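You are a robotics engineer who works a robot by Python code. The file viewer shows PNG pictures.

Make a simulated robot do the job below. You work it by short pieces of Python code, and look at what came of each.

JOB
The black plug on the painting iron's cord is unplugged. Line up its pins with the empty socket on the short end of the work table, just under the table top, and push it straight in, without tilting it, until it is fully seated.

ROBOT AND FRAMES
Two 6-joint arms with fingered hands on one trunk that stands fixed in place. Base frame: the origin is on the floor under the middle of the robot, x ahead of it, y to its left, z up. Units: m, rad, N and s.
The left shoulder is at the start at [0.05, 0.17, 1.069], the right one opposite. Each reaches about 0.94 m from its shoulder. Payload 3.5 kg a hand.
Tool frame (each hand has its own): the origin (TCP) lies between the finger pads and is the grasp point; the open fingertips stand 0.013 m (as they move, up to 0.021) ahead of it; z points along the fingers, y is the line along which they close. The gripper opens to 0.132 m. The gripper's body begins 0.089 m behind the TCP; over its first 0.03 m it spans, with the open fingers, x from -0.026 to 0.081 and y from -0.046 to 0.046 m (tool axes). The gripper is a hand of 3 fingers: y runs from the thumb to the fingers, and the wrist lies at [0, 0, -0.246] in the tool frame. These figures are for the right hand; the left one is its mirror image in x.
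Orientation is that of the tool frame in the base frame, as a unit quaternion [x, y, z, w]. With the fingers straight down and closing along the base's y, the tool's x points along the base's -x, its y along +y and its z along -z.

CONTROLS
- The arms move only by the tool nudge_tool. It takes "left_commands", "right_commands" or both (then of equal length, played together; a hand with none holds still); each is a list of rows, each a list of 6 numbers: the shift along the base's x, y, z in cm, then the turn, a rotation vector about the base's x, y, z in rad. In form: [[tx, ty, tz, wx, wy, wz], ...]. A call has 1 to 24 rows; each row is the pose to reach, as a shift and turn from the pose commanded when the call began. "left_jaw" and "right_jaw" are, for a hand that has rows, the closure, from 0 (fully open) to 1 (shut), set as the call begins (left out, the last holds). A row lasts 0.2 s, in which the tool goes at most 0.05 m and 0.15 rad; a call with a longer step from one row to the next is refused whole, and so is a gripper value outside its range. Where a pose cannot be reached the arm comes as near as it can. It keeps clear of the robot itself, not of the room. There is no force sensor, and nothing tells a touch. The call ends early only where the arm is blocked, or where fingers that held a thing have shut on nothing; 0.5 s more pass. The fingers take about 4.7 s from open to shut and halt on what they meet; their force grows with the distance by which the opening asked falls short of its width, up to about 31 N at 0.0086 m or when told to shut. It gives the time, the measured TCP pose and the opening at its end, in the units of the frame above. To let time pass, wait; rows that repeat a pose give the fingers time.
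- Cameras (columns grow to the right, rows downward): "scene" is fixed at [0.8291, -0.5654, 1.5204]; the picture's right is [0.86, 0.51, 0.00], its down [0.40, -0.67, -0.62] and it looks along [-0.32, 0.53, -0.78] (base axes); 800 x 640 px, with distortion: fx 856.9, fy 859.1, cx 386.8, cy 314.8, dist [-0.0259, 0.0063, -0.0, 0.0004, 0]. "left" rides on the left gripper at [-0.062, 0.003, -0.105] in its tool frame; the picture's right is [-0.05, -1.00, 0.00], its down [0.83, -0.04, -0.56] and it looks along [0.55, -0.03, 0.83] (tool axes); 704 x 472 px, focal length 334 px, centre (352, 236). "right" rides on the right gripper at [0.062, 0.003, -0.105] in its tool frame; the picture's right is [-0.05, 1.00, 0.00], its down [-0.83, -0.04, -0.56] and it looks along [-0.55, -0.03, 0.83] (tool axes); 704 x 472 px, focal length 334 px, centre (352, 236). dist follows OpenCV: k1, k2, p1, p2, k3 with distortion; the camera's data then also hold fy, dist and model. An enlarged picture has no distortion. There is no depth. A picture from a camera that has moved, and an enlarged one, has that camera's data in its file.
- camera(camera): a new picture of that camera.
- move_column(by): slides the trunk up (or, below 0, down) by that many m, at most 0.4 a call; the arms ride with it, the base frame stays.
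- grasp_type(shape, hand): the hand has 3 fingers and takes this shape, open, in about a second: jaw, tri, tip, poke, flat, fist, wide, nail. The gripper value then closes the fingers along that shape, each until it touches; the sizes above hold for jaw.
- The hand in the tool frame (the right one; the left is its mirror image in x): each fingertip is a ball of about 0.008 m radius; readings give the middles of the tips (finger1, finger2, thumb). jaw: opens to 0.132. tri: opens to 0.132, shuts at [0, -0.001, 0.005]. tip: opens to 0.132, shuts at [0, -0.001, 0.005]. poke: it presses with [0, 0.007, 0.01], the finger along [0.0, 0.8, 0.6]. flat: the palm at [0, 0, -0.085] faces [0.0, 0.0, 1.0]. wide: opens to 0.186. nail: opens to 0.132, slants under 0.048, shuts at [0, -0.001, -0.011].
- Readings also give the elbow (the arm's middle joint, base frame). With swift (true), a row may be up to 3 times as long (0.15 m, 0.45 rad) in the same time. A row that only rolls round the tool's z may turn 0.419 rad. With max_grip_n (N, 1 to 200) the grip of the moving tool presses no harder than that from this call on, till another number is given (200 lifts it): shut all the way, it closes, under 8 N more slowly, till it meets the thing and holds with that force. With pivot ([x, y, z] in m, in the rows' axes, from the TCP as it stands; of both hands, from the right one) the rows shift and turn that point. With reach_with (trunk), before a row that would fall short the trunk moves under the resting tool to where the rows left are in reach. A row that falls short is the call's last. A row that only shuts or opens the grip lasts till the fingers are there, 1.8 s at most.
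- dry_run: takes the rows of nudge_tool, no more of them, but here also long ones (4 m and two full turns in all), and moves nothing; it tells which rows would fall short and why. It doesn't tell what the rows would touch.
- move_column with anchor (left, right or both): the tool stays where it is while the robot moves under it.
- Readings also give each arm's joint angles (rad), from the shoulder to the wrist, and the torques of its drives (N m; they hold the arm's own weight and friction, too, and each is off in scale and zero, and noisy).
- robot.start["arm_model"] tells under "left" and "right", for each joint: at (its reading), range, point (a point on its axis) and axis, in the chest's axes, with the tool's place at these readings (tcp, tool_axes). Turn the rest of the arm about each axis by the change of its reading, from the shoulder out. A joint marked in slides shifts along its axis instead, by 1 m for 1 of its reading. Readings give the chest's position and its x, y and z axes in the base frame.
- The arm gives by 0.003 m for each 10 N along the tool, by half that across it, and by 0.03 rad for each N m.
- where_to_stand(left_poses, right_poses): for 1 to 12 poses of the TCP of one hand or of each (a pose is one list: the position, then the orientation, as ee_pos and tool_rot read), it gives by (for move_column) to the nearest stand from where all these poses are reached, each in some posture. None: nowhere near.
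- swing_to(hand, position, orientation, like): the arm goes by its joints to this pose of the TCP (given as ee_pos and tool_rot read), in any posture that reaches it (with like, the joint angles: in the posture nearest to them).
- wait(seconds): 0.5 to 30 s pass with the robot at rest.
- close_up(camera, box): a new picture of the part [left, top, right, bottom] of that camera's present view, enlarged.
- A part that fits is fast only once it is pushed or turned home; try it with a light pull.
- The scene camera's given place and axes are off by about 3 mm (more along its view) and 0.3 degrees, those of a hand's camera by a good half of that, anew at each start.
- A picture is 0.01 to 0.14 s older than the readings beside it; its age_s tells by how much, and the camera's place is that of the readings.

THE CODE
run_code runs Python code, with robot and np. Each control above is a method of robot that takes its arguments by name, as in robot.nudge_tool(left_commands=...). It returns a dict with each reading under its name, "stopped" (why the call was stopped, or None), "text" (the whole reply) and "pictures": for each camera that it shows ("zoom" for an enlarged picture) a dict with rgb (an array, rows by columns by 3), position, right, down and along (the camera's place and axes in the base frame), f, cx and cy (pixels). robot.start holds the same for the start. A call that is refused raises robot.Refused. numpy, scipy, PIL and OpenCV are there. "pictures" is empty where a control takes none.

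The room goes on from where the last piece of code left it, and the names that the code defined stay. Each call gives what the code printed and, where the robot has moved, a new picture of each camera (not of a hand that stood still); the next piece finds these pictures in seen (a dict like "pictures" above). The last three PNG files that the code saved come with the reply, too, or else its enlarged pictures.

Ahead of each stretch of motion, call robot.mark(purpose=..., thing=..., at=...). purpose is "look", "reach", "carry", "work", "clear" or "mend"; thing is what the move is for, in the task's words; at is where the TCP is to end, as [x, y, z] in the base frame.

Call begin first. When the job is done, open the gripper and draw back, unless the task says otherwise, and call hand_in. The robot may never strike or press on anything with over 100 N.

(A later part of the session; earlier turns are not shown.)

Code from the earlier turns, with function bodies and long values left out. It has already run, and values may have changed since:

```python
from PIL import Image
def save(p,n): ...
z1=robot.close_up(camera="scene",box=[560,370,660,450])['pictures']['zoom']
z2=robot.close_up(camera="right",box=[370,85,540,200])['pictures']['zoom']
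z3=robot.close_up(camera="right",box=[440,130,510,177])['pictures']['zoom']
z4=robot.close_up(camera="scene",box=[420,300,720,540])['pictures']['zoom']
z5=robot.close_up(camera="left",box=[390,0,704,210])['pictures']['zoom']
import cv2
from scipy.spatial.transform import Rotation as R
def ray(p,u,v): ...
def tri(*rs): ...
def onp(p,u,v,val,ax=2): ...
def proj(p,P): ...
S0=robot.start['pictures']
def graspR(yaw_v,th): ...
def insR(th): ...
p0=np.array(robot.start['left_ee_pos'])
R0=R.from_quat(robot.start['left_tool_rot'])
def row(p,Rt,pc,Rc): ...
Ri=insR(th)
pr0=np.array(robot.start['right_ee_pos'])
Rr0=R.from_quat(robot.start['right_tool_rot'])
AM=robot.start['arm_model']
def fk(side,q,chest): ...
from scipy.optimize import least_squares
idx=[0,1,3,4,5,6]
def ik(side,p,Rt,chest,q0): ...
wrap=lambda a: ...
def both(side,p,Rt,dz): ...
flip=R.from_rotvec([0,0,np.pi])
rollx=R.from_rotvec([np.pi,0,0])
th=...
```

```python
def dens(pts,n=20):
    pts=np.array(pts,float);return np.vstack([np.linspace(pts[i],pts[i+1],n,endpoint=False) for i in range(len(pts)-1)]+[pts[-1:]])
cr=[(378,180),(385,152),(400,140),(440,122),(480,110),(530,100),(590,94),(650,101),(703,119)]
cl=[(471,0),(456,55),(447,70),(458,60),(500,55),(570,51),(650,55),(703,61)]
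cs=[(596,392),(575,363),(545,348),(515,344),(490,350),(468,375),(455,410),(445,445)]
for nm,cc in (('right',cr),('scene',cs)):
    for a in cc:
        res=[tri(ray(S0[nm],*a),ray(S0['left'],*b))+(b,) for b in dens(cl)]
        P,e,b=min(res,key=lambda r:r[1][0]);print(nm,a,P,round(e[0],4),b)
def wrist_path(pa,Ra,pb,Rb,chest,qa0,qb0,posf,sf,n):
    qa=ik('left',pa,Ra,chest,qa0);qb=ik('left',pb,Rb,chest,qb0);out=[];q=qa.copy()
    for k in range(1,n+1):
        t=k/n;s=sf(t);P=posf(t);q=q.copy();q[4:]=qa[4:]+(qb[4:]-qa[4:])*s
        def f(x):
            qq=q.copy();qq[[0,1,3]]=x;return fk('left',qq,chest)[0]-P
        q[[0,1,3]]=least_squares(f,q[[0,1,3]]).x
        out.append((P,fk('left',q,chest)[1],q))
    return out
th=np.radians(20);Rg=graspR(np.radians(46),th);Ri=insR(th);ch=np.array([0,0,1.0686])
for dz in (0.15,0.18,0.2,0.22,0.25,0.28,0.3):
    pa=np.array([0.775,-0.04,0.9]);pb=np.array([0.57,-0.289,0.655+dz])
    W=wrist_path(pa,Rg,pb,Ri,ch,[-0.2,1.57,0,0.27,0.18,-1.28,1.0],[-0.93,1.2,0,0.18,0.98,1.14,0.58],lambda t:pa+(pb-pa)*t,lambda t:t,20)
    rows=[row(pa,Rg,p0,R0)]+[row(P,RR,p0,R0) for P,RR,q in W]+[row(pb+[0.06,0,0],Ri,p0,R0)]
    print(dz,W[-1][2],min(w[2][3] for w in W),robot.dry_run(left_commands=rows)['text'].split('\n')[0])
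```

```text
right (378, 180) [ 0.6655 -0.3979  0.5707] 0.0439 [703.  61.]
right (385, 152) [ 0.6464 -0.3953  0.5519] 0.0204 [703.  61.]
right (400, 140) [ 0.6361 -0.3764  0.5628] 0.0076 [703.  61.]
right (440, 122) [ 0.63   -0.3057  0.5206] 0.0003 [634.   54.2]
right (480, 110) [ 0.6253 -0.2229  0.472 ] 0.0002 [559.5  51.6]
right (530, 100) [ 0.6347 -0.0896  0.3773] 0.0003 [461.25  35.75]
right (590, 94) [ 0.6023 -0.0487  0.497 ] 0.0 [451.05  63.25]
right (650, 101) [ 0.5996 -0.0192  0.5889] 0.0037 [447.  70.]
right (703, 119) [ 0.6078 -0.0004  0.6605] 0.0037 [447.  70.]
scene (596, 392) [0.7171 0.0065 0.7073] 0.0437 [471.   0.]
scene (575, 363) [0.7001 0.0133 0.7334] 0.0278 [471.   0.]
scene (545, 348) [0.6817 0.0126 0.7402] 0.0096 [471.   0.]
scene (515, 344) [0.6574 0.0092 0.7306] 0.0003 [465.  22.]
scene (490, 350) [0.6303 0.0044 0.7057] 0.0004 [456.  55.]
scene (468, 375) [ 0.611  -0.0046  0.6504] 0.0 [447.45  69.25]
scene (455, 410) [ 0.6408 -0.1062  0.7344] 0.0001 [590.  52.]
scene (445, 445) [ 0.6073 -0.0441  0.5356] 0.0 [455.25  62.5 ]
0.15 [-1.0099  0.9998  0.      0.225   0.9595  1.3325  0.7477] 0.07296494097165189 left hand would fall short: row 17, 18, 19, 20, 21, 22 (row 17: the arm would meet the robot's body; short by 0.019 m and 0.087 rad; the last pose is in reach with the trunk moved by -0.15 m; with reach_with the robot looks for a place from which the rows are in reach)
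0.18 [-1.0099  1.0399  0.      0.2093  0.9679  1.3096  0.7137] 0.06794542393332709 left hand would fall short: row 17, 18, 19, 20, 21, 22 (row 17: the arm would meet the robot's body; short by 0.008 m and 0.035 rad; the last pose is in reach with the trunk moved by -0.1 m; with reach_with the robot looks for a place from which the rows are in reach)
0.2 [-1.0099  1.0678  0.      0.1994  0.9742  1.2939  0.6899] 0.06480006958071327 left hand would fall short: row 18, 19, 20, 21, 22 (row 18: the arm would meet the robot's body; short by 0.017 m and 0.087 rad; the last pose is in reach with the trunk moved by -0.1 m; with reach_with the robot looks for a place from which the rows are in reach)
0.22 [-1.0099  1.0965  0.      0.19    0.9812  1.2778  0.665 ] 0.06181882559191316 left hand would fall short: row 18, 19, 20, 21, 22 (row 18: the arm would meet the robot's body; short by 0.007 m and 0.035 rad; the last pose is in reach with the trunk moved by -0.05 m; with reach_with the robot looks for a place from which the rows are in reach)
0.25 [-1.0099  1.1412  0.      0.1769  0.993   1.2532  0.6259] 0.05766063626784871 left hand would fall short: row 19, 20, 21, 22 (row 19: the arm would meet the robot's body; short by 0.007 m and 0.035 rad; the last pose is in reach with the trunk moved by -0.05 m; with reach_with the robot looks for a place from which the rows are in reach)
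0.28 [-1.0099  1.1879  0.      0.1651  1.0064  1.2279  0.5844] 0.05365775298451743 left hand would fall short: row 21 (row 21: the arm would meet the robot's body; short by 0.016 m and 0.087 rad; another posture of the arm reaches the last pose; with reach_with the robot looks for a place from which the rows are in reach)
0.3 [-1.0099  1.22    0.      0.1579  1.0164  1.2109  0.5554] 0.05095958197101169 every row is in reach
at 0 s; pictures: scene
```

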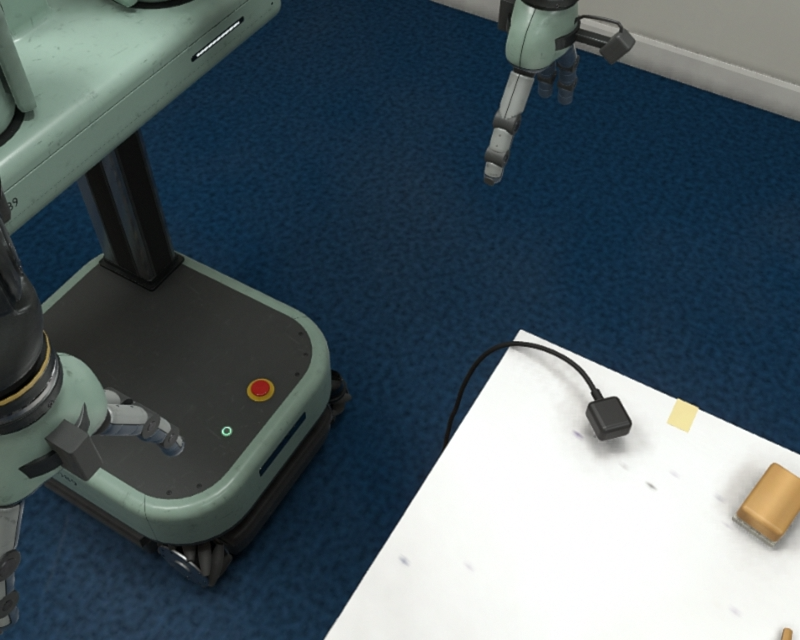

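```python
for dz in (18,20,22,24,26):
    print(dz,robot.dry_run(right_commands=[[0,0,dz,0,0,0]])['text'].split('\n')[0])
for thd in (19,20,21):
    Rg=graspR(np.radians(46),np.radians(thd));tz=Rg.as_matrix()[:,2]; pg=np.array([0.7885,-0.045,0.756+0.13])-0.005*tz
    print(thd,robot.dry_run(left_commands=[row(pg-0.08*tz,Rg,p0,R0),row(pg,Rg,p0,R0)])['text'].split('\n')[0])
robot.mark(purpose="reach",thing="black plug",at=[0.787,-0.044,0.761])
r=robot.move_column(by=-0.13);print(r['text'])
```

```text
18 right hand would fall short: row 1 (row 1: joint 5 at its end (1 is at the shoulder); short by 0.091 m and 0.017 rad; the last pose is in reach with the trunk moved by 0.1 m; with reach_with the robot looks for a place from which the rows are in reach)
20 right hand would fall short: row 1 (row 1: joint 5 at its end (1 is at the shoulder); short by 0.112 m and 0.017 rad; the last pose is in reach with the trunk moved by 0.15 m; with reach_with the robot looks for a place from which the rows are in reach)
22 right hand would fall short: row 1 (row 1: joint 5 at its end (1 is at the shoulder); short by 0.132 m and 0.017 rad; the last pose is in reach with the trunk moved by 0.15 m; with reach_with the robot looks for a place from which the rows are in reach)
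24 right hand would fall short: row 1 (row 1: joint 5 at its end (1 is at the shoulder); short by 0.156 m and 0.0 rad; no clear posture reaches the last pose from here; it does with the tool turned by [-0.192, -0.192, 0.0] rad about the base axes; with reach_with the robot looks for a place from which the rows are in reach)
26 right hand would fall short: row 1 (row 1: joint 5 at its end (1 is at the shoulder); short by 0.174 m and 0.0 rad; no clear posture reaches the last pose from here; it does with the tool turned by [0.0, -0.524, 0.0] rad about the base axes; with reach_with the robot looks for a place from which the rows are in reach)
19 every row is in reach
20 every row is in reach
21 every row is in reach
time_s: 2.3
left_ee_pos: [0.5958, 0.1025, 0.8366]
left_tool_rot: [0.0, 1.0, 0.0, -0.001]
left_opening: 0.1317
left_shape: jaw
left_fingertips: [[-0.0125, 0.0739, 0.0051], [0.0113, 0.0737, 0.0055], [0.0007, -0.0751, 0.004]]
left_joint angles: [-0.122, 1.829, 0.0, 0.148, 0.0, -1.829, 1.693]
left_joint torques: [-0.23, 11.75, -0.64, 4.66, 0.22, 0.04, 0.48]
left_elbow: [0.4971, 0.1143, 1.0572]
right_ee_pos: [0.5304, -0.4516, 0.8721]
right_tool_rot: [0.0, 1.0, -0.001, 0.0]
right_opening: 0.132
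right_shape: jaw
right_fingertips: [[0.012, 0.0748, 0.0051], [-0.0117, 0.0735, 0.0045], [-0.0003, -0.0746, 0.0042]]
right_joint angles: [0.531, 1.885, 0.0, 0.164, 0.0, -1.885, -2.1]
right_joint torques: [0.37, 12.25, 0.43, 6.92, 0.05, 0.2, -0.06]
right_elbow: [0.4468, -0.4045, 1.089]
trunk travel left (down, up): [-0.424, 0.286]
chest position: [0.0009, -0.0015, 0.9387]
chest axes: [[1.0, 0.0, -0.0002], [0.0, 1.0, 0.0004], [0.0002, -0.0004, 1.0]]
at 2 s; pictures: scene, right, left
```

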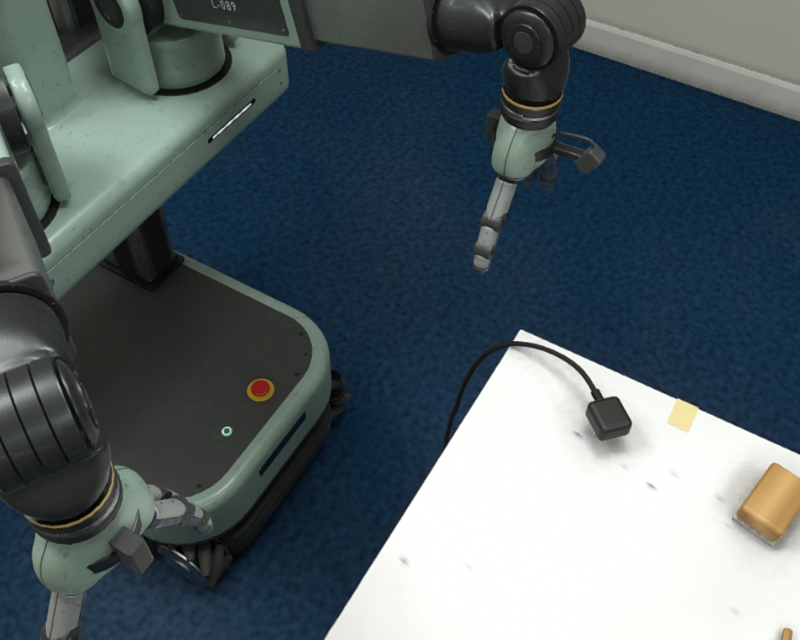

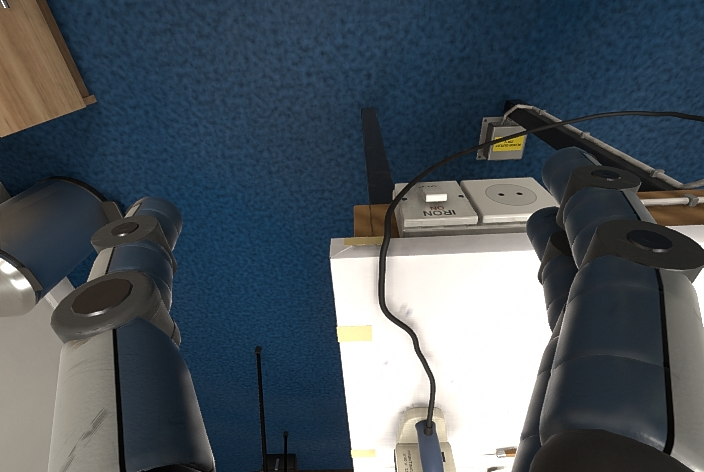

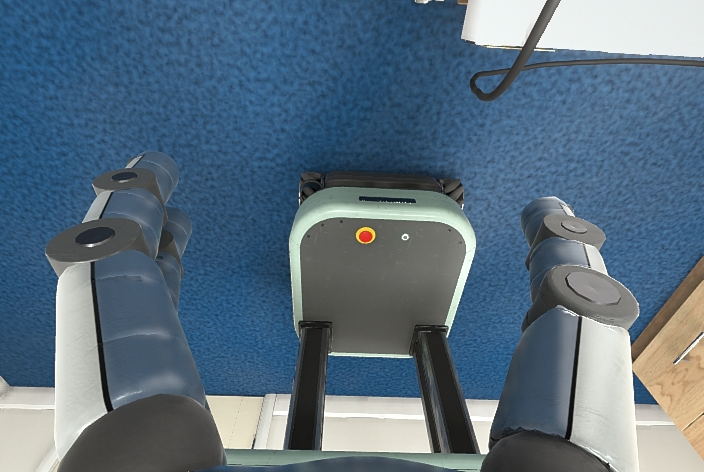

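```python
S1=dict(seen)
z7=robot.close_up(camera="right",box=[470,168,550,222])['pictures']['zoom']; save(z7,'z7.png')
from scipy import ndimage as ndi
def blobs(p,thr=70,amin=100,amax=8000):
    g=p['rgb'].astype(float).mean(2);lab,n=ndi.label(g<thr);out=[]
    for i in range(1,n+1):
        ys,xs=np.nonzero(lab==i)
        if amin<len(xs)<amax: out.append((round(xs.mean()+0.5,1),round(ys.mean()+0.5,1),len(xs)))
    return out
print(blobs(z3,110),blobs(z7,110))
```

```text
[(np.float64(628.7), np.float64(13.8), 166), (np.float64(612.7), np.float64(10.6), 138), (np.float64(589.5), np.float64(14.5), 231), (np.float64(566.7), np.float64(15.5), 228), (np.float64(545.2), np.float64(17.5), 240), (np.float64(514.9), np.float64(18.5), 221), (np.float64(493.2), np.float64(18.8), 201), (np.float64(473.2), np.float64(22.9), 137), (np.float64(459.2), np.float64(19.2), 128), (np.float64(438.6), np.float64(22.3), 218), (np.float64(418.2), np.float64(26.1), 142), (np.float64(46.6), np.float64(306.1), 4004), (np.float64(407.8), np.float64(218.6), 537), (np.float64(268.8), np.float64(225.7), 527), (np.float64(686.0), np.float64(450.2), 132), (np.float64(543.4), np.float64(455.3), 799), (np.float64(372.6), np.float64(464.4), 281)] [(np.float64(435.2), np.float64(225.1), 909), (np.float64(276.6), np.float64(232.6), 899), (np.float64(55.8), np.float64(374.2), 6569)]
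at 2 s; pictures: z7.png
```

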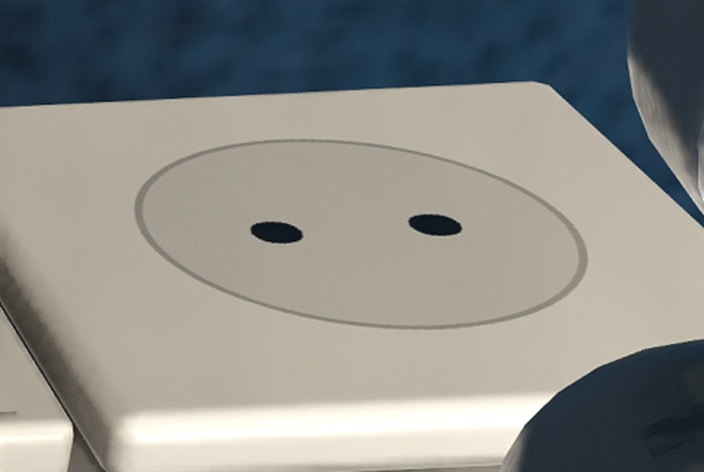

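```python
hA,e1=tri(ray(z3,268.8,225.7),ray(z7,276.6,232.6));hB,e2=tri(ray(z3,407.8,218.6),ray(z7,435.2,225.1))
print(hA,e1,hB,e2,np.linalg.norm(hA-hB),z7['position'])
cmd={'left':[np.array(r['left_ee_pos']),R.from_quat(r['left_tool_rot'])],'right':[np.array(r['right_ee_pos']),R.from_quat(r['right_tool_rot'])]}
ease=lambda t:t*t*(3-2*t)
def line(side,p,Rt,n,e=ease):
    pc,Rc=cmd[side];rv=(Rt*Rc.inv()).as_rotvec()
    return [(pc+(np.array(p)-pc)*e(k/n),R.from_rotvec(rv*e(k/n))*Rc) for k in range(1,n+1)]
def rows_of(side,poses):
    pc,Rc=cmd[side];return [[float(x) for x in row(w[0],w[1],pc,Rc)] for w in poses]
def go(left=None,right=None,**kw):
    a={}
    if left: a['left_commands']=rows_of('left',left)
    if right: a['right_commands']=rows_of('right',right)
    r=robot.nudge_tool(**a,**kw)
    for s,ps in (('left',left),('right',right)):
        if ps:
            cmd[s]=[np.array(ps[-1][0]),ps[-1][1]]
            print(s,'pos',r[s+'_ee_pos'],'err mm',(np.array(r[s+'_ee_pos'])-cmd[s][0])*1000,'rot err',(R.from_quat(r[s+'_tool_rot'])*cmd[s][1].inv()).as_rotvec())
            print('  open',r[s+'_opening'],'tips',r[s+'_fingertips'],'q',r[s+'_joint angles'],'tau',r[s+'_joint torques'])
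    print('stopped',r['stopped'],'t',r['time_s'],'chest',r['chest position'])
    return r
Rg=graspR(np.radians(46),np.radians(20));tz=Rg.as_matrix()[:,2]
pg=np.array([0.7885,-0.045,0.756])-0.005*tz
L=line('left',pg-0.055*tz,Rg,10)
print(robot.dry_run(left_commands=rows_of('left',L))['text'])
robot.mark(purpose="reach",thing="black plug",at=[float(x) for x in pg])
r=go(left=L,left_jaw=0.48)
```

```text
[ 0.6345 -0.2994  0.6595] [0.0005828676655238531, 0.0005828676655237789] [ 0.6347 -0.2804  0.6591] [0.0005906802390902962, 0.0005906802390901991] 0.019041121773379608 [ 0.4682 -0.4483  0.9764]
every row is in reach
left fingertips at the last pose, as now bent (base frame): [[0.834, 0.014, 0.813], [0.818, 0.03, 0.805], [0.722, -0.085, 0.81]]
left pos [0.7736, -0.0301, 0.8127] err mm [-0.1383  0.6448  0.3184] rot err [-0.0021 -0.0013 -0.0022]
  open 0.0693 tips [[-0.0121, 0.0418, 0.0048], [0.0121, 0.0419, 0.0044], [0.0003, -0.0439, 0.0047]] q [-0.209, 1.726, 0.0, 0.265, 0.187, -1.428, 1.012] tau [0.48, 15.49, -0.61, 1.68, 0.31, 0.2, 0.43]
stopped None t 5.4 chest [0.001, -0.0016, 0.9387]
at 5 s; pictures: scene, left
```

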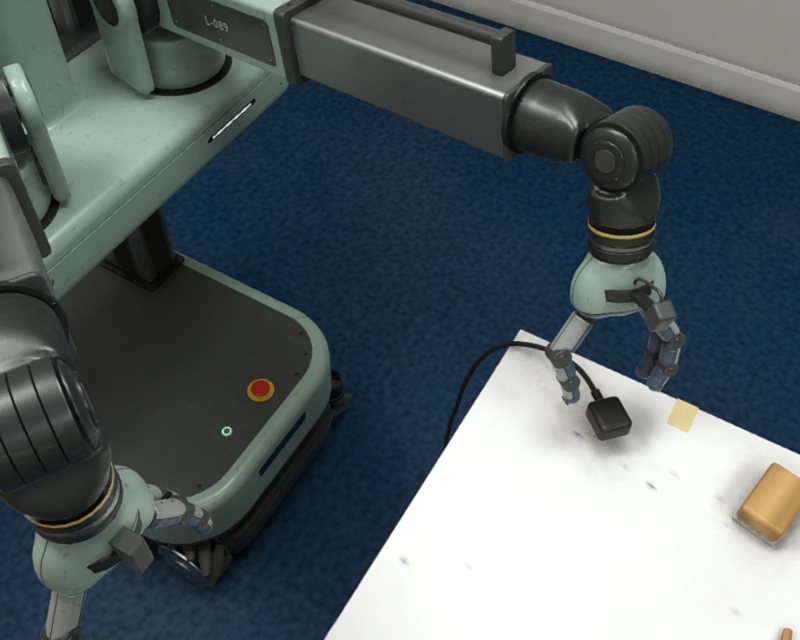

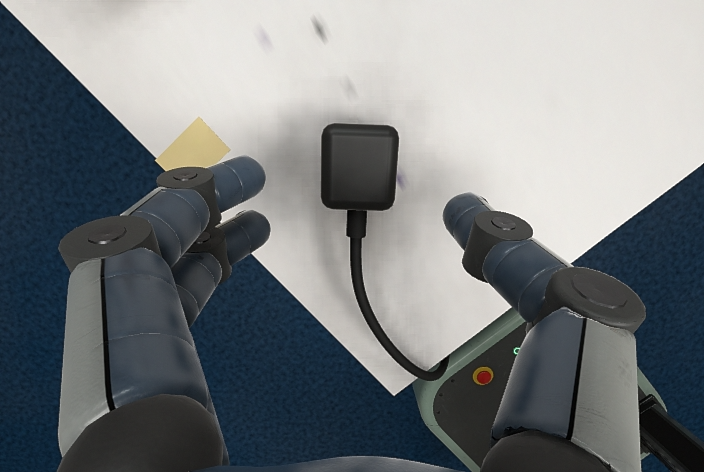

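```python
S2=dict(seen);r2=r
z7b=dict(z7);z7b['position']=z3['position']+[0,0,-0.13]
for k in ('right','down','along'): print(z3[k],z7[k]); z7b[k]=z3[k]
hA,e1=tri(ray(z3,268.8,225.7),ray(z7b,276.6,232.6));hB,e2=tri(ray(z3,407.8,218.6),ray(z7b,435.2,225.1))
print(hA,e1,hB,e2,np.linalg.norm(hA-hB))
for S,rr in ((S0,robot.start),(S2,r2)):
    Rr=R.from_quat(rr['left_tool_rot']);p=S['left']
    print(Rr.inv().apply(p['position']-rr['left_ee_pos']),Rr.inv().apply([p['right'],p['down'],p['along']]).ravel())
z8=robot.close_up(camera="left",box=[255,105,465,246])['pictures']['zoom']; save(z8,'z8.png')
z9=robot.close_up(camera="scene",box=[530,315,700,451])['pictures']['zoom']; save(z9,'z9.png')
print(z8['position'],S2['left']['position'])
print('corner',tri(ray(z4,268,79),ray(S2['left'],395,396)))
print('stain',tri(ray(z4,615,494),ray(S2['left'],320,29)))
print('tape',tri(ray(z4,714,353),ray(S2['left'],200,117)),tri(ray(z4,656,327),ray(S2['left'],231,150)))
```

```text
[0.0508 0.9987 0.0007] [ 0.0513  0.9987 -0.0008]
[ 0.8307 -0.0427  0.5551] [ 0.831  -0.0422  0.5547]
[ 0.5545 -0.0276 -0.8318] [ 0.5539 -0.0291 -0.832 ]
[ 0.6366 -0.2967  0.6528] [9.594370828373828e-06, 9.594370828703472e-06] [ 0.6365 -0.2777  0.6531] [1.6869545164466095e-05, 1.6869545164539784e-05] 0.019058572432789155
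[-0.0622  0.0033 -0.1071] [-0.0525 -0.9986  0.0003  0.8321 -0.0438 -0.5529  0.5521 -0.0287  0.8333]
[-0.0617  0.0039 -0.1055] [-0.0512 -0.9987  0.0018  0.8315 -0.0436 -0.5539  0.5532 -0.0269  0.8327]
[ 0.7919 -0.0423  0.933 ] [ 0.7919 -0.0423  0.933 ]
corner (array([0.6521, 0.0356, 0.7329]), [0.005142393784014513, 0.00514239378401441])
stain (array([ 0.854 , -0.077 ,  0.7224]), [0.0004699982212221615, 0.00046999822122208097])
tape (array([0.8678, 0.0095, 0.7148]), [0.0006044188926119847, 0.0006044188926119438]) (array([0.8429, 0.0104, 0.7124]), [7.137512991746047e-05, 7.137512991756068e-05])
at 5 s; pictures: z8.png, z9.png
```

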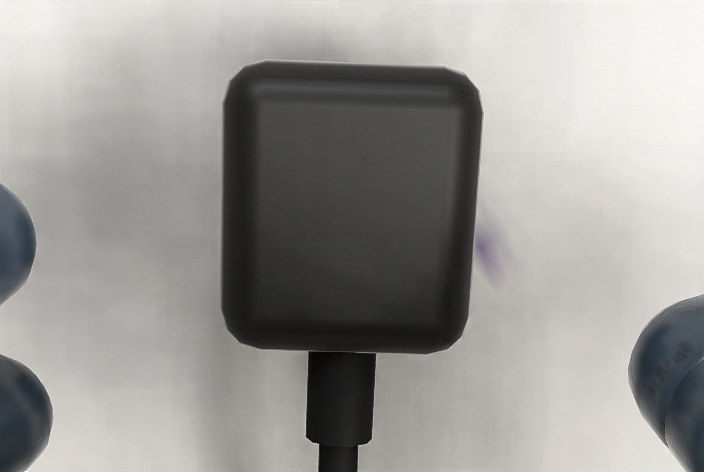

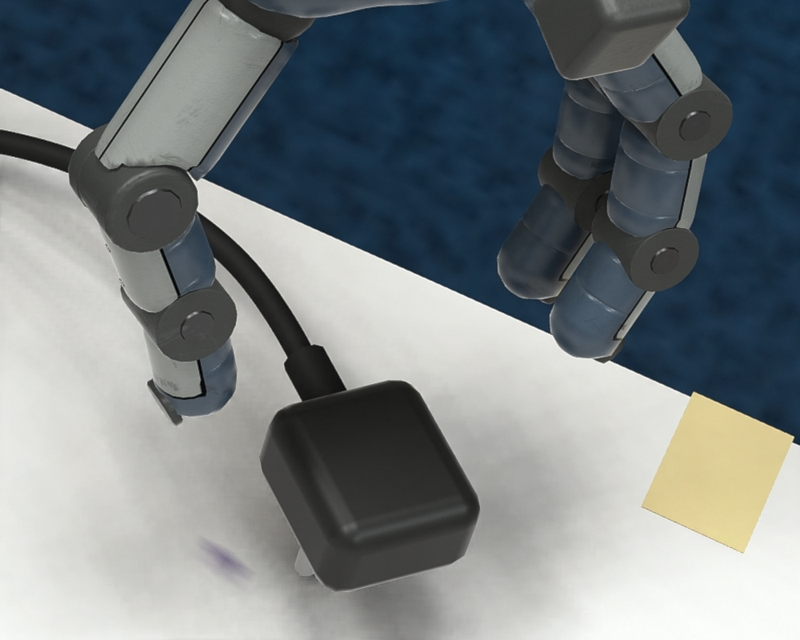

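```python
print(proj(S0['scene'],[0.6366,-0.287,0.695]),proj(S0['scene'],[0.652,-0.287,0.72]))
za=robot.close_up(camera="scene",box=[290,490,470,634])['pictures']['zoom']; save(za,'za.png')
zb=robot.close_up(camera="right",box=[320,165,560,326])['pictures']['zoom']; save(zb,'zb.png')
Image.fromarray(S0['right']['rgb']).crop((320,130,560,291)).resize((960,644),Image.BICUBIC).save('zc.png')
```

```text
[363.9425 561.5462] [376.8574 559.2331]
at 5 s; pictures: za.png, zb.png, zc.png
```

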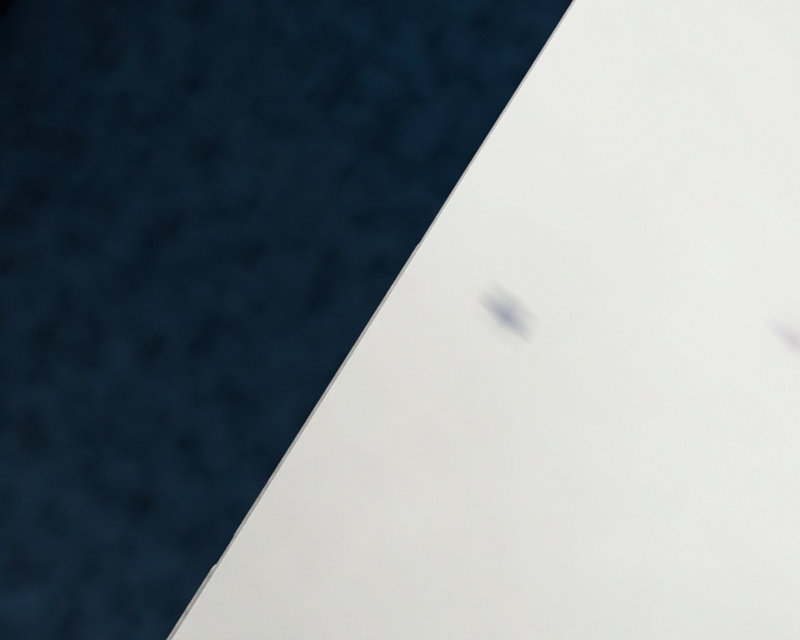

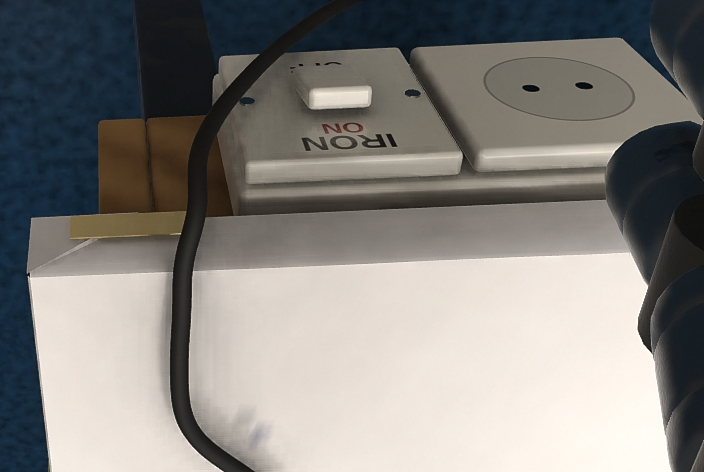

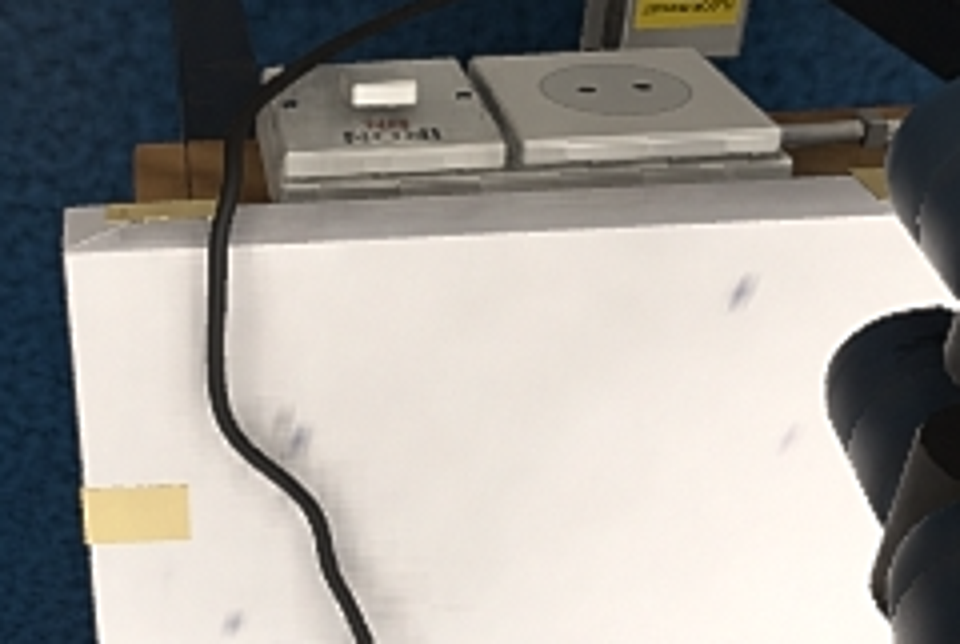

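```python
zbb=dict(zb);zbb['position']=z3['position']+[0,0,-0.13]
for k in ('right','down','along'): zbb[k]=z3[k]
c=lambda u,v:(320+u/4,130+v/4)
print('top corner',tri(ray(S0['right'],*c(65,254)),ray(zbb,28,276)))
print('bot corner',tri(ray(S0['right'],*c(65,209)),ray(zbb,31,218)))
print('apron corner',tri(ray(S0['right'],*c(136,144)),ray(zbb,99,121)))
print('stain',tri(ray(S0['right'],*c(741,292)),ray(za,505,315)))
print('stain2',tri(ray(S0['right'],*c(789,437)),ray(S0['scene'],469,567)))
print('screw',tri(ray(z2,273,283),ray(zbb,413,93.5)),tri(ray(z2,95,292),ray(zbb,247,101)))
print('left corner',tri(ray(S2['left'],395,396),ray(z5,87,68)),tri(ray(S2['left'],395,396),ray(S1['left'],475,44)),tri(ray(z4,268,79),ray(S1['left'],475,44)))
Rr=R.from_quat(r2['left_tool_rot'])
for t in r2['left_fingertips']:
    P=Rr.apply(t)+r2['left_ee_pos'];print(proj(z9,P),proj(S2['left'],P))
zd=robot.close_up(camera="left",box=[330,330,480,431])['pictures']['zoom']; save(zd,'zd.png')
```

```text
top corner (array([ 0.6474, -0.4772,  0.74  ]), [0.0005090205857254937, 0.000509020585725579])
bot corner (array([ 0.6459, -0.478 ,  0.7109]), [0.00025439871430375875, 0.0002543987143037888])
apron corner (array([ 0.6643, -0.4558,  0.6133]), [0.0005529708310511754, 0.0005529708310511848])
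stain (array([ 0.6759, -0.2723,  0.7308]), [0.00659471313287703, 0.006594713132877073])
stain2 (array([ 0.7325, -0.2452,  0.731 ]), [0.0068140005931459, 0.006814000593145845])
screw (array([ 0.6357, -0.3405,  0.6555]), [0.0002216513711396288, 0.00022165137113959807]) (array([ 0.6357, -0.4008,  0.6555]), [0.00024276778415060113, 0.00024276778415057522])
left corner (array([0.6493, 0.0397, 0.7349]), [0.0003717277588629354, 0.0003717277588629575]) (array([0.6471, 0.0399, 0.7331]), [0.0006853018095256001, 0.0006853018095257423]) (array([0.6495, 0.0369, 0.7234]), [0.003471311284724356, 0.003471311284724479])
[592.1562 267.3992] [238.3488 175.2356]
[536.6816 204.6539] [246.2334 233.0784]
[194.7008 321.2314] [469.5702 216.6139]
at 5 s; pictures: zd.png
```

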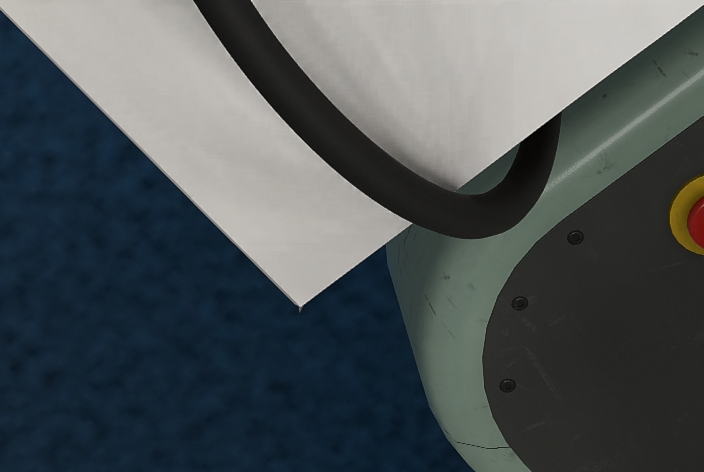

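```python
ze=robot.close_up(camera="left",box=[190,90,520,311])['pictures']['zoom']
from PIL import ImageDraw
def sph(p,C,rad,n=40):
    d=C-p['position'];D=np.linalg.norm(d);d/=D;a=np.cross(d,[0.3,0.5,0.1]);a/=np.linalg.norm(a);b=np.cross(d,a)
    return [tuple(proj(p,C+rad*(np.cos(t)*a+np.sin(t)*b))) for t in np.linspace(0,2*np.pi,n)]
def overlay(p,lines,name,s=2,gain=1.0,pts=()):
    im=Image.fromarray((np.clip((p['rgb']/255.)**(1/gain),0,1)*255).astype(np.uint8));im=im.resize((int(im.width*s),int(im.height*s)),Image.BICUBIC);d=ImageDraw.Draw(im)
    for l in lines: d.line([(x*s,y*s) for x,y in l],fill=(255,0,0),width=1)
    for x,y in pts: d.ellipse([x*s-1.5,y*s-1.5,x*s+1.5,y*s+1.5],fill=(0,255,0))
    im.save(name)
tipsW=[Rr.apply(t)+r2['left_ee_pos'] for t in r2['left_fingertips']]
overlay(ze,[sph(ze,P,0.0083) for P in tipsW],'o1.png',gain=1.5)
overlay(z9,[sph(z9,P,0.0083) for P in tipsW],'o2.png',s=1.5,gain=1.5)
```

```text
at 5 s; pictures: o1.png, o2.png
```

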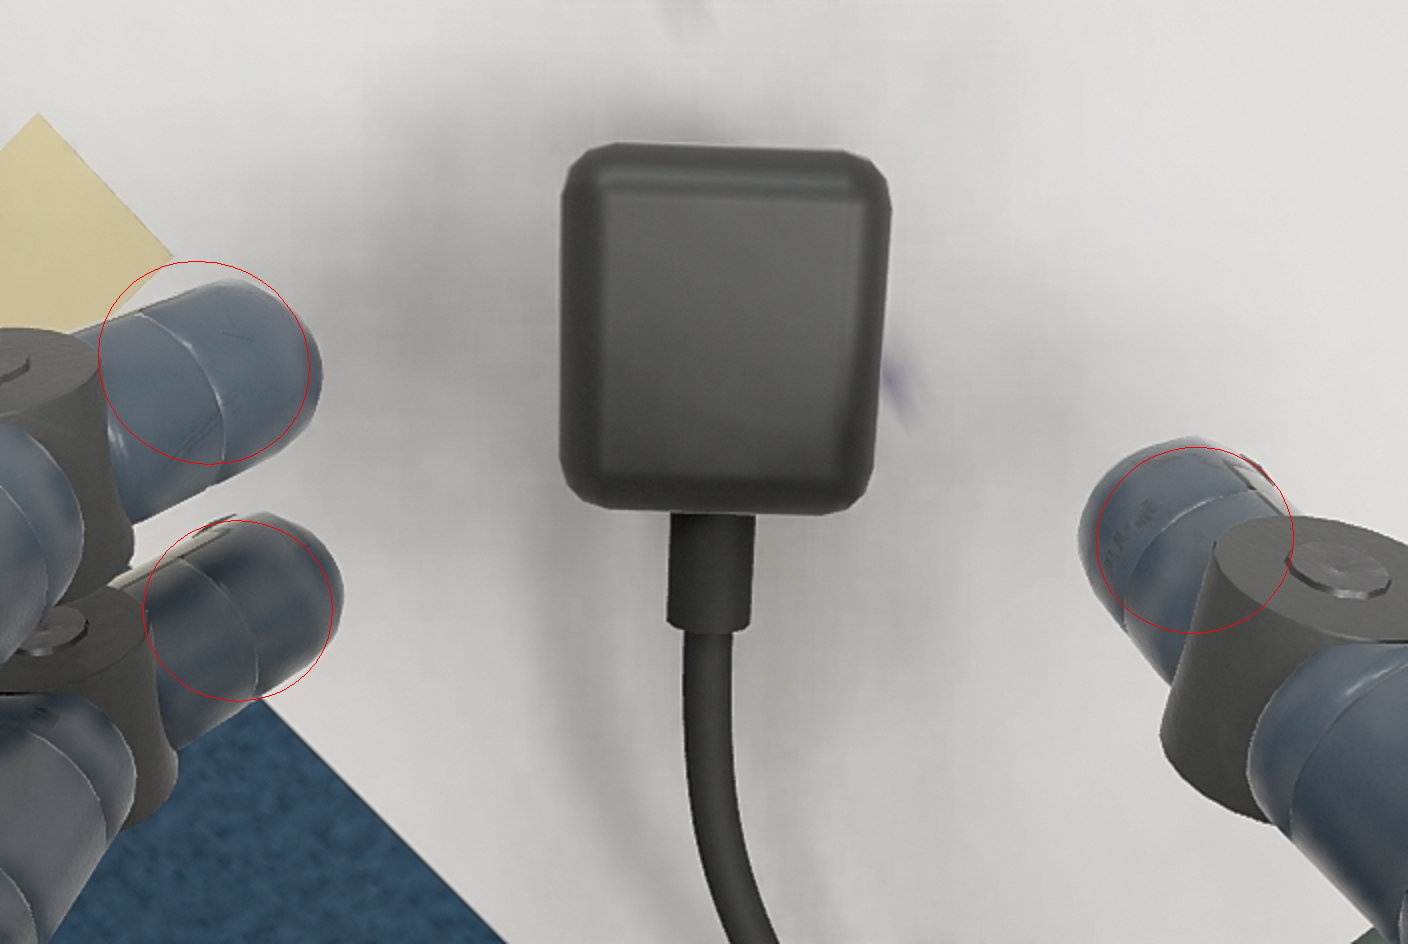

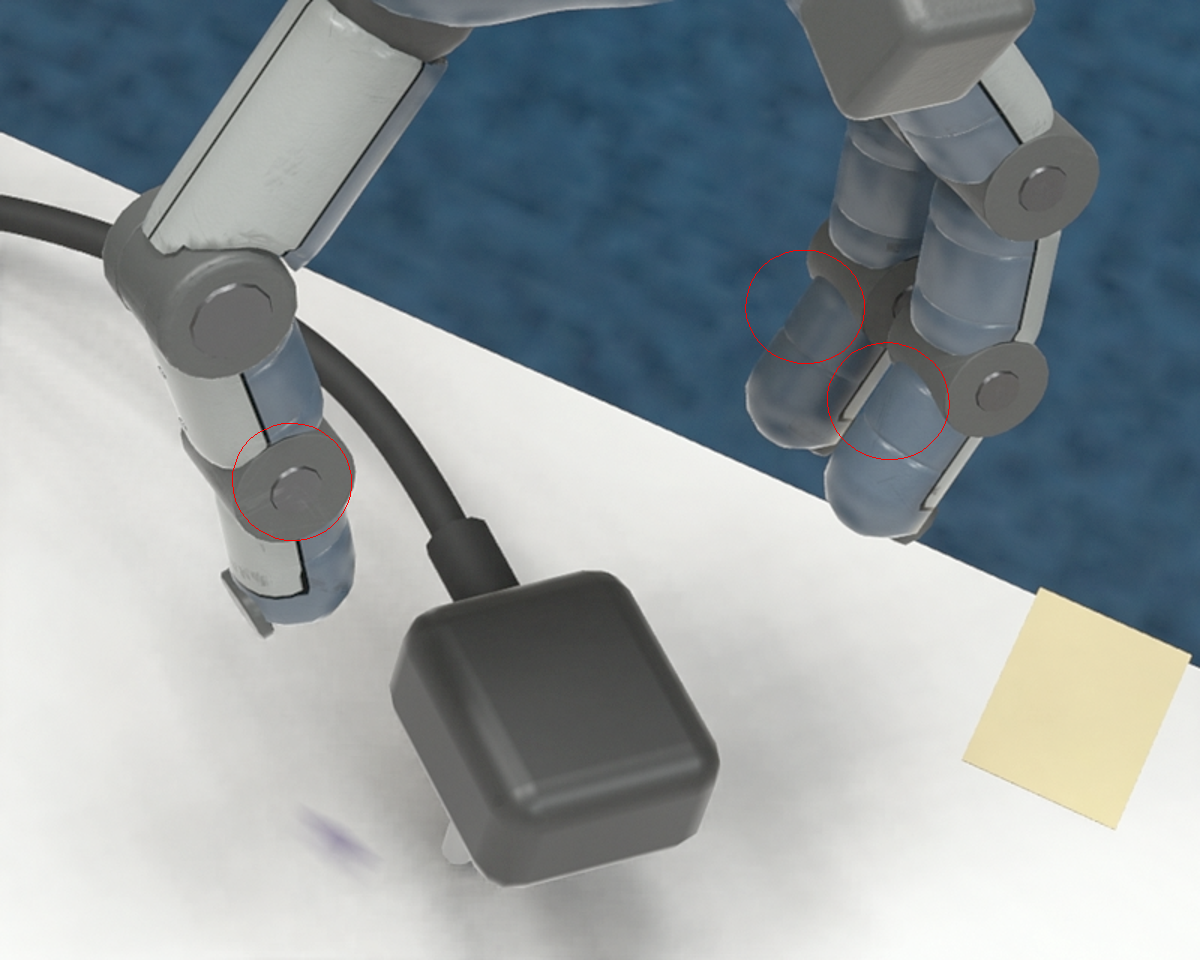

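```python
def corr(p,*ds):
    q=dict(p);M=np.c_[p['right'],p['down'],p['along']];d=np.sum(ds,axis=0)
    q['position']=p['position']+M@d[:3];M=M@R.from_rotvec(d[3:]).as_matrix()
    q['right'],q['down'],q['along']=M.T;return q
def projN(p,P):
    q=np.asarray(P)-p['position'];w=q@p['along']
    return np.c_[p['cx']+p['f']*(q@p['right'])/w,p['cy']+p['f']*(q@p['down'])/w]
ang=np.linspace(0,2*np.pi,72,endpoint=False);DIRS=np.c_[np.cos(ang),np.sin(ang)]
def body_support(p,seed,thr,ko):
    g=ndi.gaussian_filter(p['rgb'].astype(float).mean(2),1);m=(g<thr).astype(np.uint8)
    k=cv2.getStructuringElement(cv2.MORPH_ELLIPSE,(ko,ko));o=cv2.morphologyEx(m,cv2.MORPH_OPEN,k)
    lab,n=ndi.label(o);o=(lab==lab[seed[1],seed[0]]).astype(np.uint8)
    ys,xs=np.nonzero(o);return (np.c_[xs+.5,ys+.5]@DIRS.T).max(0)+0.4,o
out1=np.array([(203,341),(219,285),(229,263),(248,251),(417,209),(440,208),(457,213),(471,228),(570,405),(577,424),(577,441),(552,503),(534,520),(355,567),(334,569),(312,559),(303,549),(206,363)],float)
outE=np.array([(562,200),(568,166),(590,149),(618,142),(838,150),(865,158),(886,177),(891,210),(873,468),(866,493),(847,510),(820,516),(610,509),(584,502),(566,484),(560,455)],float)/2
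sup=lambda P:(P@DIRS.T).max(0)
def plug_pts(a,b,h,rt,rb=0.001):
    # plug frame: x toward cord (u), y across, z along the pins; origin in the middle of the front face
    P=[]
    for sx in (1,-1):
        for sy in (1,-1):
            for t in np.linspace(0,np.pi/2,4):
                for ph in np.linspace(0,np.pi/2,4):
                    P.append([sx*(a/2-rt+rt*np.cos(ph)*np.cos(t)),sy*(b/2-rt+rt*np.cos(ph)*np.sin(t)),-h+rt-rt*np.sin(ph)])
                P.append([sx*(a/2-rt+rt*np.cos(t)),sy*(b/2-rt+rt*np.sin(t)),-rb])
                P.append([sx*(a/2-rt+(rt-rb)*np.cos(t)),sy*(b/2-rt+(rt-rb)*np.sin(t)),0])
    return np.array(P)
Rp0=graspR(np.radians(46),0)
obs={ 'A':[('S',z4,268,79,2),('L0',z5,87,68,3),('L1',S1['left'],475,44,1.5),('L2',zd,300,307,2)],
 'dark':[('S',z4,615,494,2),('L2',S2['left'],320,29,1)],
 'vio':[('S',z4,677,462,3),('L2',S2['left'],263,39,1.5)],
 'vio2':[('S',z9,224,558,3),('L2',ze,447,188,4)],
 't1':[('S',z9,743.5,553,1.5),('L2',ze,19,56.5,1.5)],
 't2':[('S',z9,641.5,507,1.5),('L2',ze,86.5,128.5,1.5)],
 'B':[('R0',S0['right'],*c(65,254),0.6),('R1',zb,28,276,1.5)],
 's1':[('R0',S0['right'],*c(741,292),0.6),('S',za,505,315,3)],
 's2':[('R0',S0['right'],*c(789,437),0.8),('S',S0['scene'],469,567,1.5)],
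 'hA':[('R0',z3,268.8,225.7,1),('R1',z7,276.6,232.6,1)],
 'hB':[('R0',z3,407.8,218.6,1),('R1',z7,435.2,225.1,1)],
 'sc1':[('R0',z2,273,283,1),('R1',zb,413,93.5,1)],'sc2':[('R0',z2,95,292,1),('R1',zb,247,101,1)]}
names=list(obs);views=['S','L','R','L0','L1','L2','R0','R1']
sig={'S':[.004,.004,.006,.007,.007,.007],'L':[.0018]*3+[.003]*3,'R':[.0018]*3+[.003]*3}
for k in views[3:]: sig[k]=[.0007]*3+[.001]*3
def cam(D,v,p): return corr(p,D[v]) if v=='S' else corr(p,D[v],D[v[0]])
tipS=[(885/1.5,479/1.5),(804/1.5,391/1.5),(296/1.5,567/1.5)];tipE=[(222/2,375/2),(254/2,600/2),(1178/2,530/2)]
def unpack(x):
    D={v:x[6*i:6*i+6] for i,v in enumerate(views)};n=6*len(views)
    P={k:x[n+3*i:n+3*i+3] for i,k in enumerate(names)};n+=3*len(names)
    return D,P,x[n],x[n+1:n+4],R.from_rotvec(x[n+4:n+7])*Rp0,x[n+7:n+11]
def res(x):
    D,P,zt,pp,Rp,dim=unpack(x);e=[]
    for v in views: e+=list(D[v]/sig[v])
    for k in names:
        for v,p,u,w,s in obs[k]: e+=list((proj(cam(D,v,p),P[k])-[u,w])/s)
        if k[0] not in 'h' and k[:2]!='sc': e.append((P[k][2]-zt)/0.0003)
    e.append((P['A'][0]-P['B'][0])/0.002)
    for T,a,b in zip(tipsW,tipS,tipE):
        e+=list((proj(cam(D,'S',z9),T)-a)/4);e+=list((proj(cam(D,'L2',ze),T)-b)/8)
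    W=Rp.apply(plug_pts(*dim))+pp
    e+=list((sup(projN(cam(D,'S',z1),W))-sup(out1))/3);e+=list((sup(projN(cam(D,'L2',ze),W))-sup(outE))/1.5)
    return np.array(e)
x0=np.r_[np.zeros(6*len(views)),np.concatenate([tri(*[ray(p,u,w) for v,p,u,w,s in obs[k]])[0] for k in names]),0.737,0.789,-0.045,0.756,0,0,0,0.04,0.035,0.021,0.005]
s=least_squares(res,x0,x_scale=0.002);D,P,zt,pp,Rp,dim=unpack(s.x)
sd=np.sqrt(np.diag(np.linalg.inv(s.jac.T@s.jac)))
print(s.cost,D,P,zt,sep='\n');print('plug',pp,Rp.as_matrix(),dim,sd[-11:],sep='\n')
print('pin tip',Rp.inv().apply(onp(cam(D,'S',z1),278,526,zt+0.0022)-pp))
```

```text
15.476079954835573
{'S': array([-0.0007, -0.0042, -0.0013,  0.0085,  0.0004, -0.0011]), 'L': array([-0.0001,  0.    , -0.0029, -0.0025,  0.001 ,  0.0001]), 'R': array([-0.0013,  0.    ,  0.0008, -0.001 , -0.0018,  0.    ]), 'L0': array([-0.0001,  0.0002,  0.0002, -0.0002, -0.0001,  0.    ]), 'L1': array([ 0.0001, -0.0006, -0.0004,  0.0003,  0.0001, -0.0001]), 'L2': array([-0.0001,  0.0004, -0.0002, -0.0004,  0.0001,  0.0001]), 'R0': array([-0.0002,  0.0004,  0.0002, -0.0004, -0.0002,  0.0001]), 'R1': array([-0.    , -0.0004, -0.0001,  0.0003,  0.    , -0.0001])}
{'A': array([0.6494, 0.0402, 0.7385]), 'dark': array([ 0.8494, -0.0746,  0.7386]), 'vio': array([ 0.8655, -0.0488,  0.7386]), 'vio2': array([ 0.7611, -0.0565,  0.7386]), 't1': array([0.8615, 0.0053, 0.7386]), 't2': array([0.8375, 0.0053, 0.7385]), 'B': array([ 0.6494, -0.4794,  0.7386]), 's1': array([ 0.6729, -0.2718,  0.7386]), 's2': array([ 0.729 , -0.2448,  0.7386]), 'hA': array([ 0.637 , -0.3003,  0.6553]), 'hB': array([ 0.637 , -0.2813,  0.6553]), 'sc1': array([ 0.6363, -0.3432,  0.6568]), 'sc2': array([ 0.6366, -0.4031,  0.656 ])}
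0.7385690794922585
plug
[ 0.7838 -0.043   0.761 ]
[[-0.7279  0.6854  0.0199]
 [ 0.6851  0.7281 -0.0201]
 [-0.0283 -0.001  -0.9996]]
[0.0392 0.0351 0.0206 0.005 ]
[0.0013 0.0004 0.0007 0.0011 0.0139 0.0139 0.0044 0.0003 0.0003 0.0005
 0.0004]
pin tip [ 0.     -0.0097  0.0202]
at 5 s; pictures: none, as the robot has not moved
```

```python
D0=D;pp0=pp;Rpl0=Rp;dim0=dim
ch=np.array([0.0005,-0.0005,0.9387])
for thd in (17,18,19,20):
    Rg=graspR(np.radians(46.7),np.radians(thd));M=Rg.as_matrix()
    pg=np.array([0.7836,-0.0428,0.773])-0.0047*M[:,2]+0.0007*M[:,1]
    print(thd,pg,ik('left',pg,Rg,ch,r2['left_joint angles']))
print(fk('left',r2['left_joint angles'],ch)[0])
Rg=graspR(np.radians(46.7),np.radians(19));M=Rg.as_matrix()
pg=np.array([0.7836,-0.0428,0.773])-0.0047*M[:,2]+0.0007*M[:,1]
robot.mark(purpose="reach",thing="black plug",at=[float(x) for x in pg])
r=go(left=line('left',pg,Rg,5),left_jaw=0.64)
```

```text
17 [ 0.7831 -0.0413  0.7775] [-0.2338  1.6756  0.      0.2831  0.1477 -1.4185  1.0453]
18 [ 0.783  -0.0413  0.7775] [-0.2308  1.6743  0.      0.2794  0.1574 -1.4026  1.0407]
19 [ 0.783  -0.0412  0.7774] [-0.2278  1.6729  0.      0.2757  0.1673 -1.3866  1.0359]
20 [ 0.7829 -0.0412  0.7774] [-0.2248  1.6713  0.      0.272   0.1773 -1.3706  1.0308]
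[ 0.7732 -0.0296  0.8141]
left pos [0.7825, -0.0394, 0.7765] err mm [-0.4665  1.8411 -0.9439] rot err [ 0.0029 -0.0048 -0.0036]
  open 0.0484 tips [[-0.0122, 0.033, 0.005], [0.0121, 0.0313, 0.0047], [0.0001, -0.0335, 0.0042]] q [-0.225, 1.676, 0.0, 0.274, 0.168, -1.386, 1.028] tau [-0.35, 15.78, -0.97, 1.11, 0.27, 0.27, 0.46]
stopped None t 6.9 chest [0.001, -0.0016, 0.9386]
at 7 s; pictures: scene, left
```

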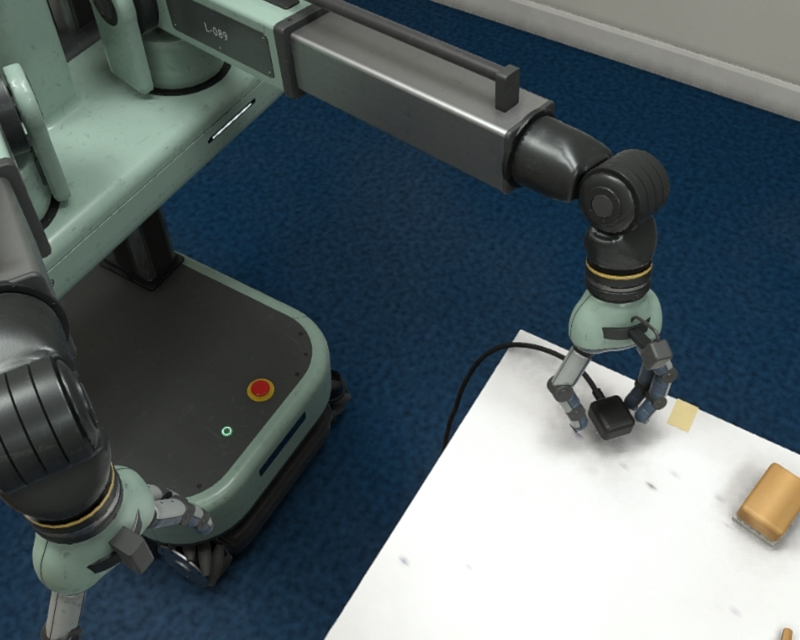

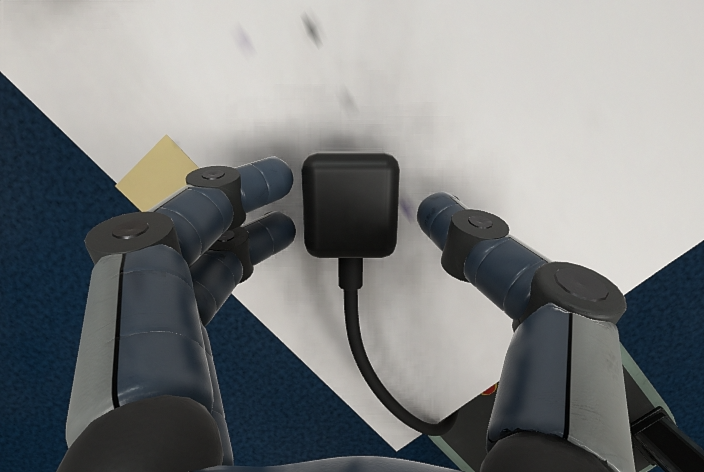

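```python
r3=r;S3=dict(seen)
zf=robot.close_up(camera="left",box=[240,130,470,284])['pictures']['zoom']
zg=robot.close_up(camera="scene",box=[545,362,678,468])['pictures']['zoom']
from scipy.spatial import ConvexHull
def hull(p,W):
    U=projN(p,W);h=ConvexHull(U).vertices;return [tuple(U[i]) for i in list(h)+[h[0]]]
Rr=R.from_quat(r['left_tool_rot']);tw=[Rr.apply(t)+r['left_ee_pos'] for t in r['left_fingertips']]
print([Rpl0.inv().apply(t-pp0) for t in tw])
W=Rpl0.apply(plug_pts(*dim0))+pp0
a=corr(zf,D0['L']);b=corr(zg,D0['S'])
overlay(a,[sph(a,P,0.0083) for P in tw]+[hull(a,W)],'o1.png',s=1.5,gain=1.5)
overlay(b,[sph(b,P,0.0083) for P in tw]+[hull(b,W)],'o2.png',s=1.5,gain=1.5)
```

```text
[array([-0.0103,  0.0347, -0.0147]), array([ 0.013 ,  0.0331, -0.0077]), array([ 0.002 , -0.0317, -0.0114])]
at 7 s; pictures: o1.png, o2.png
```

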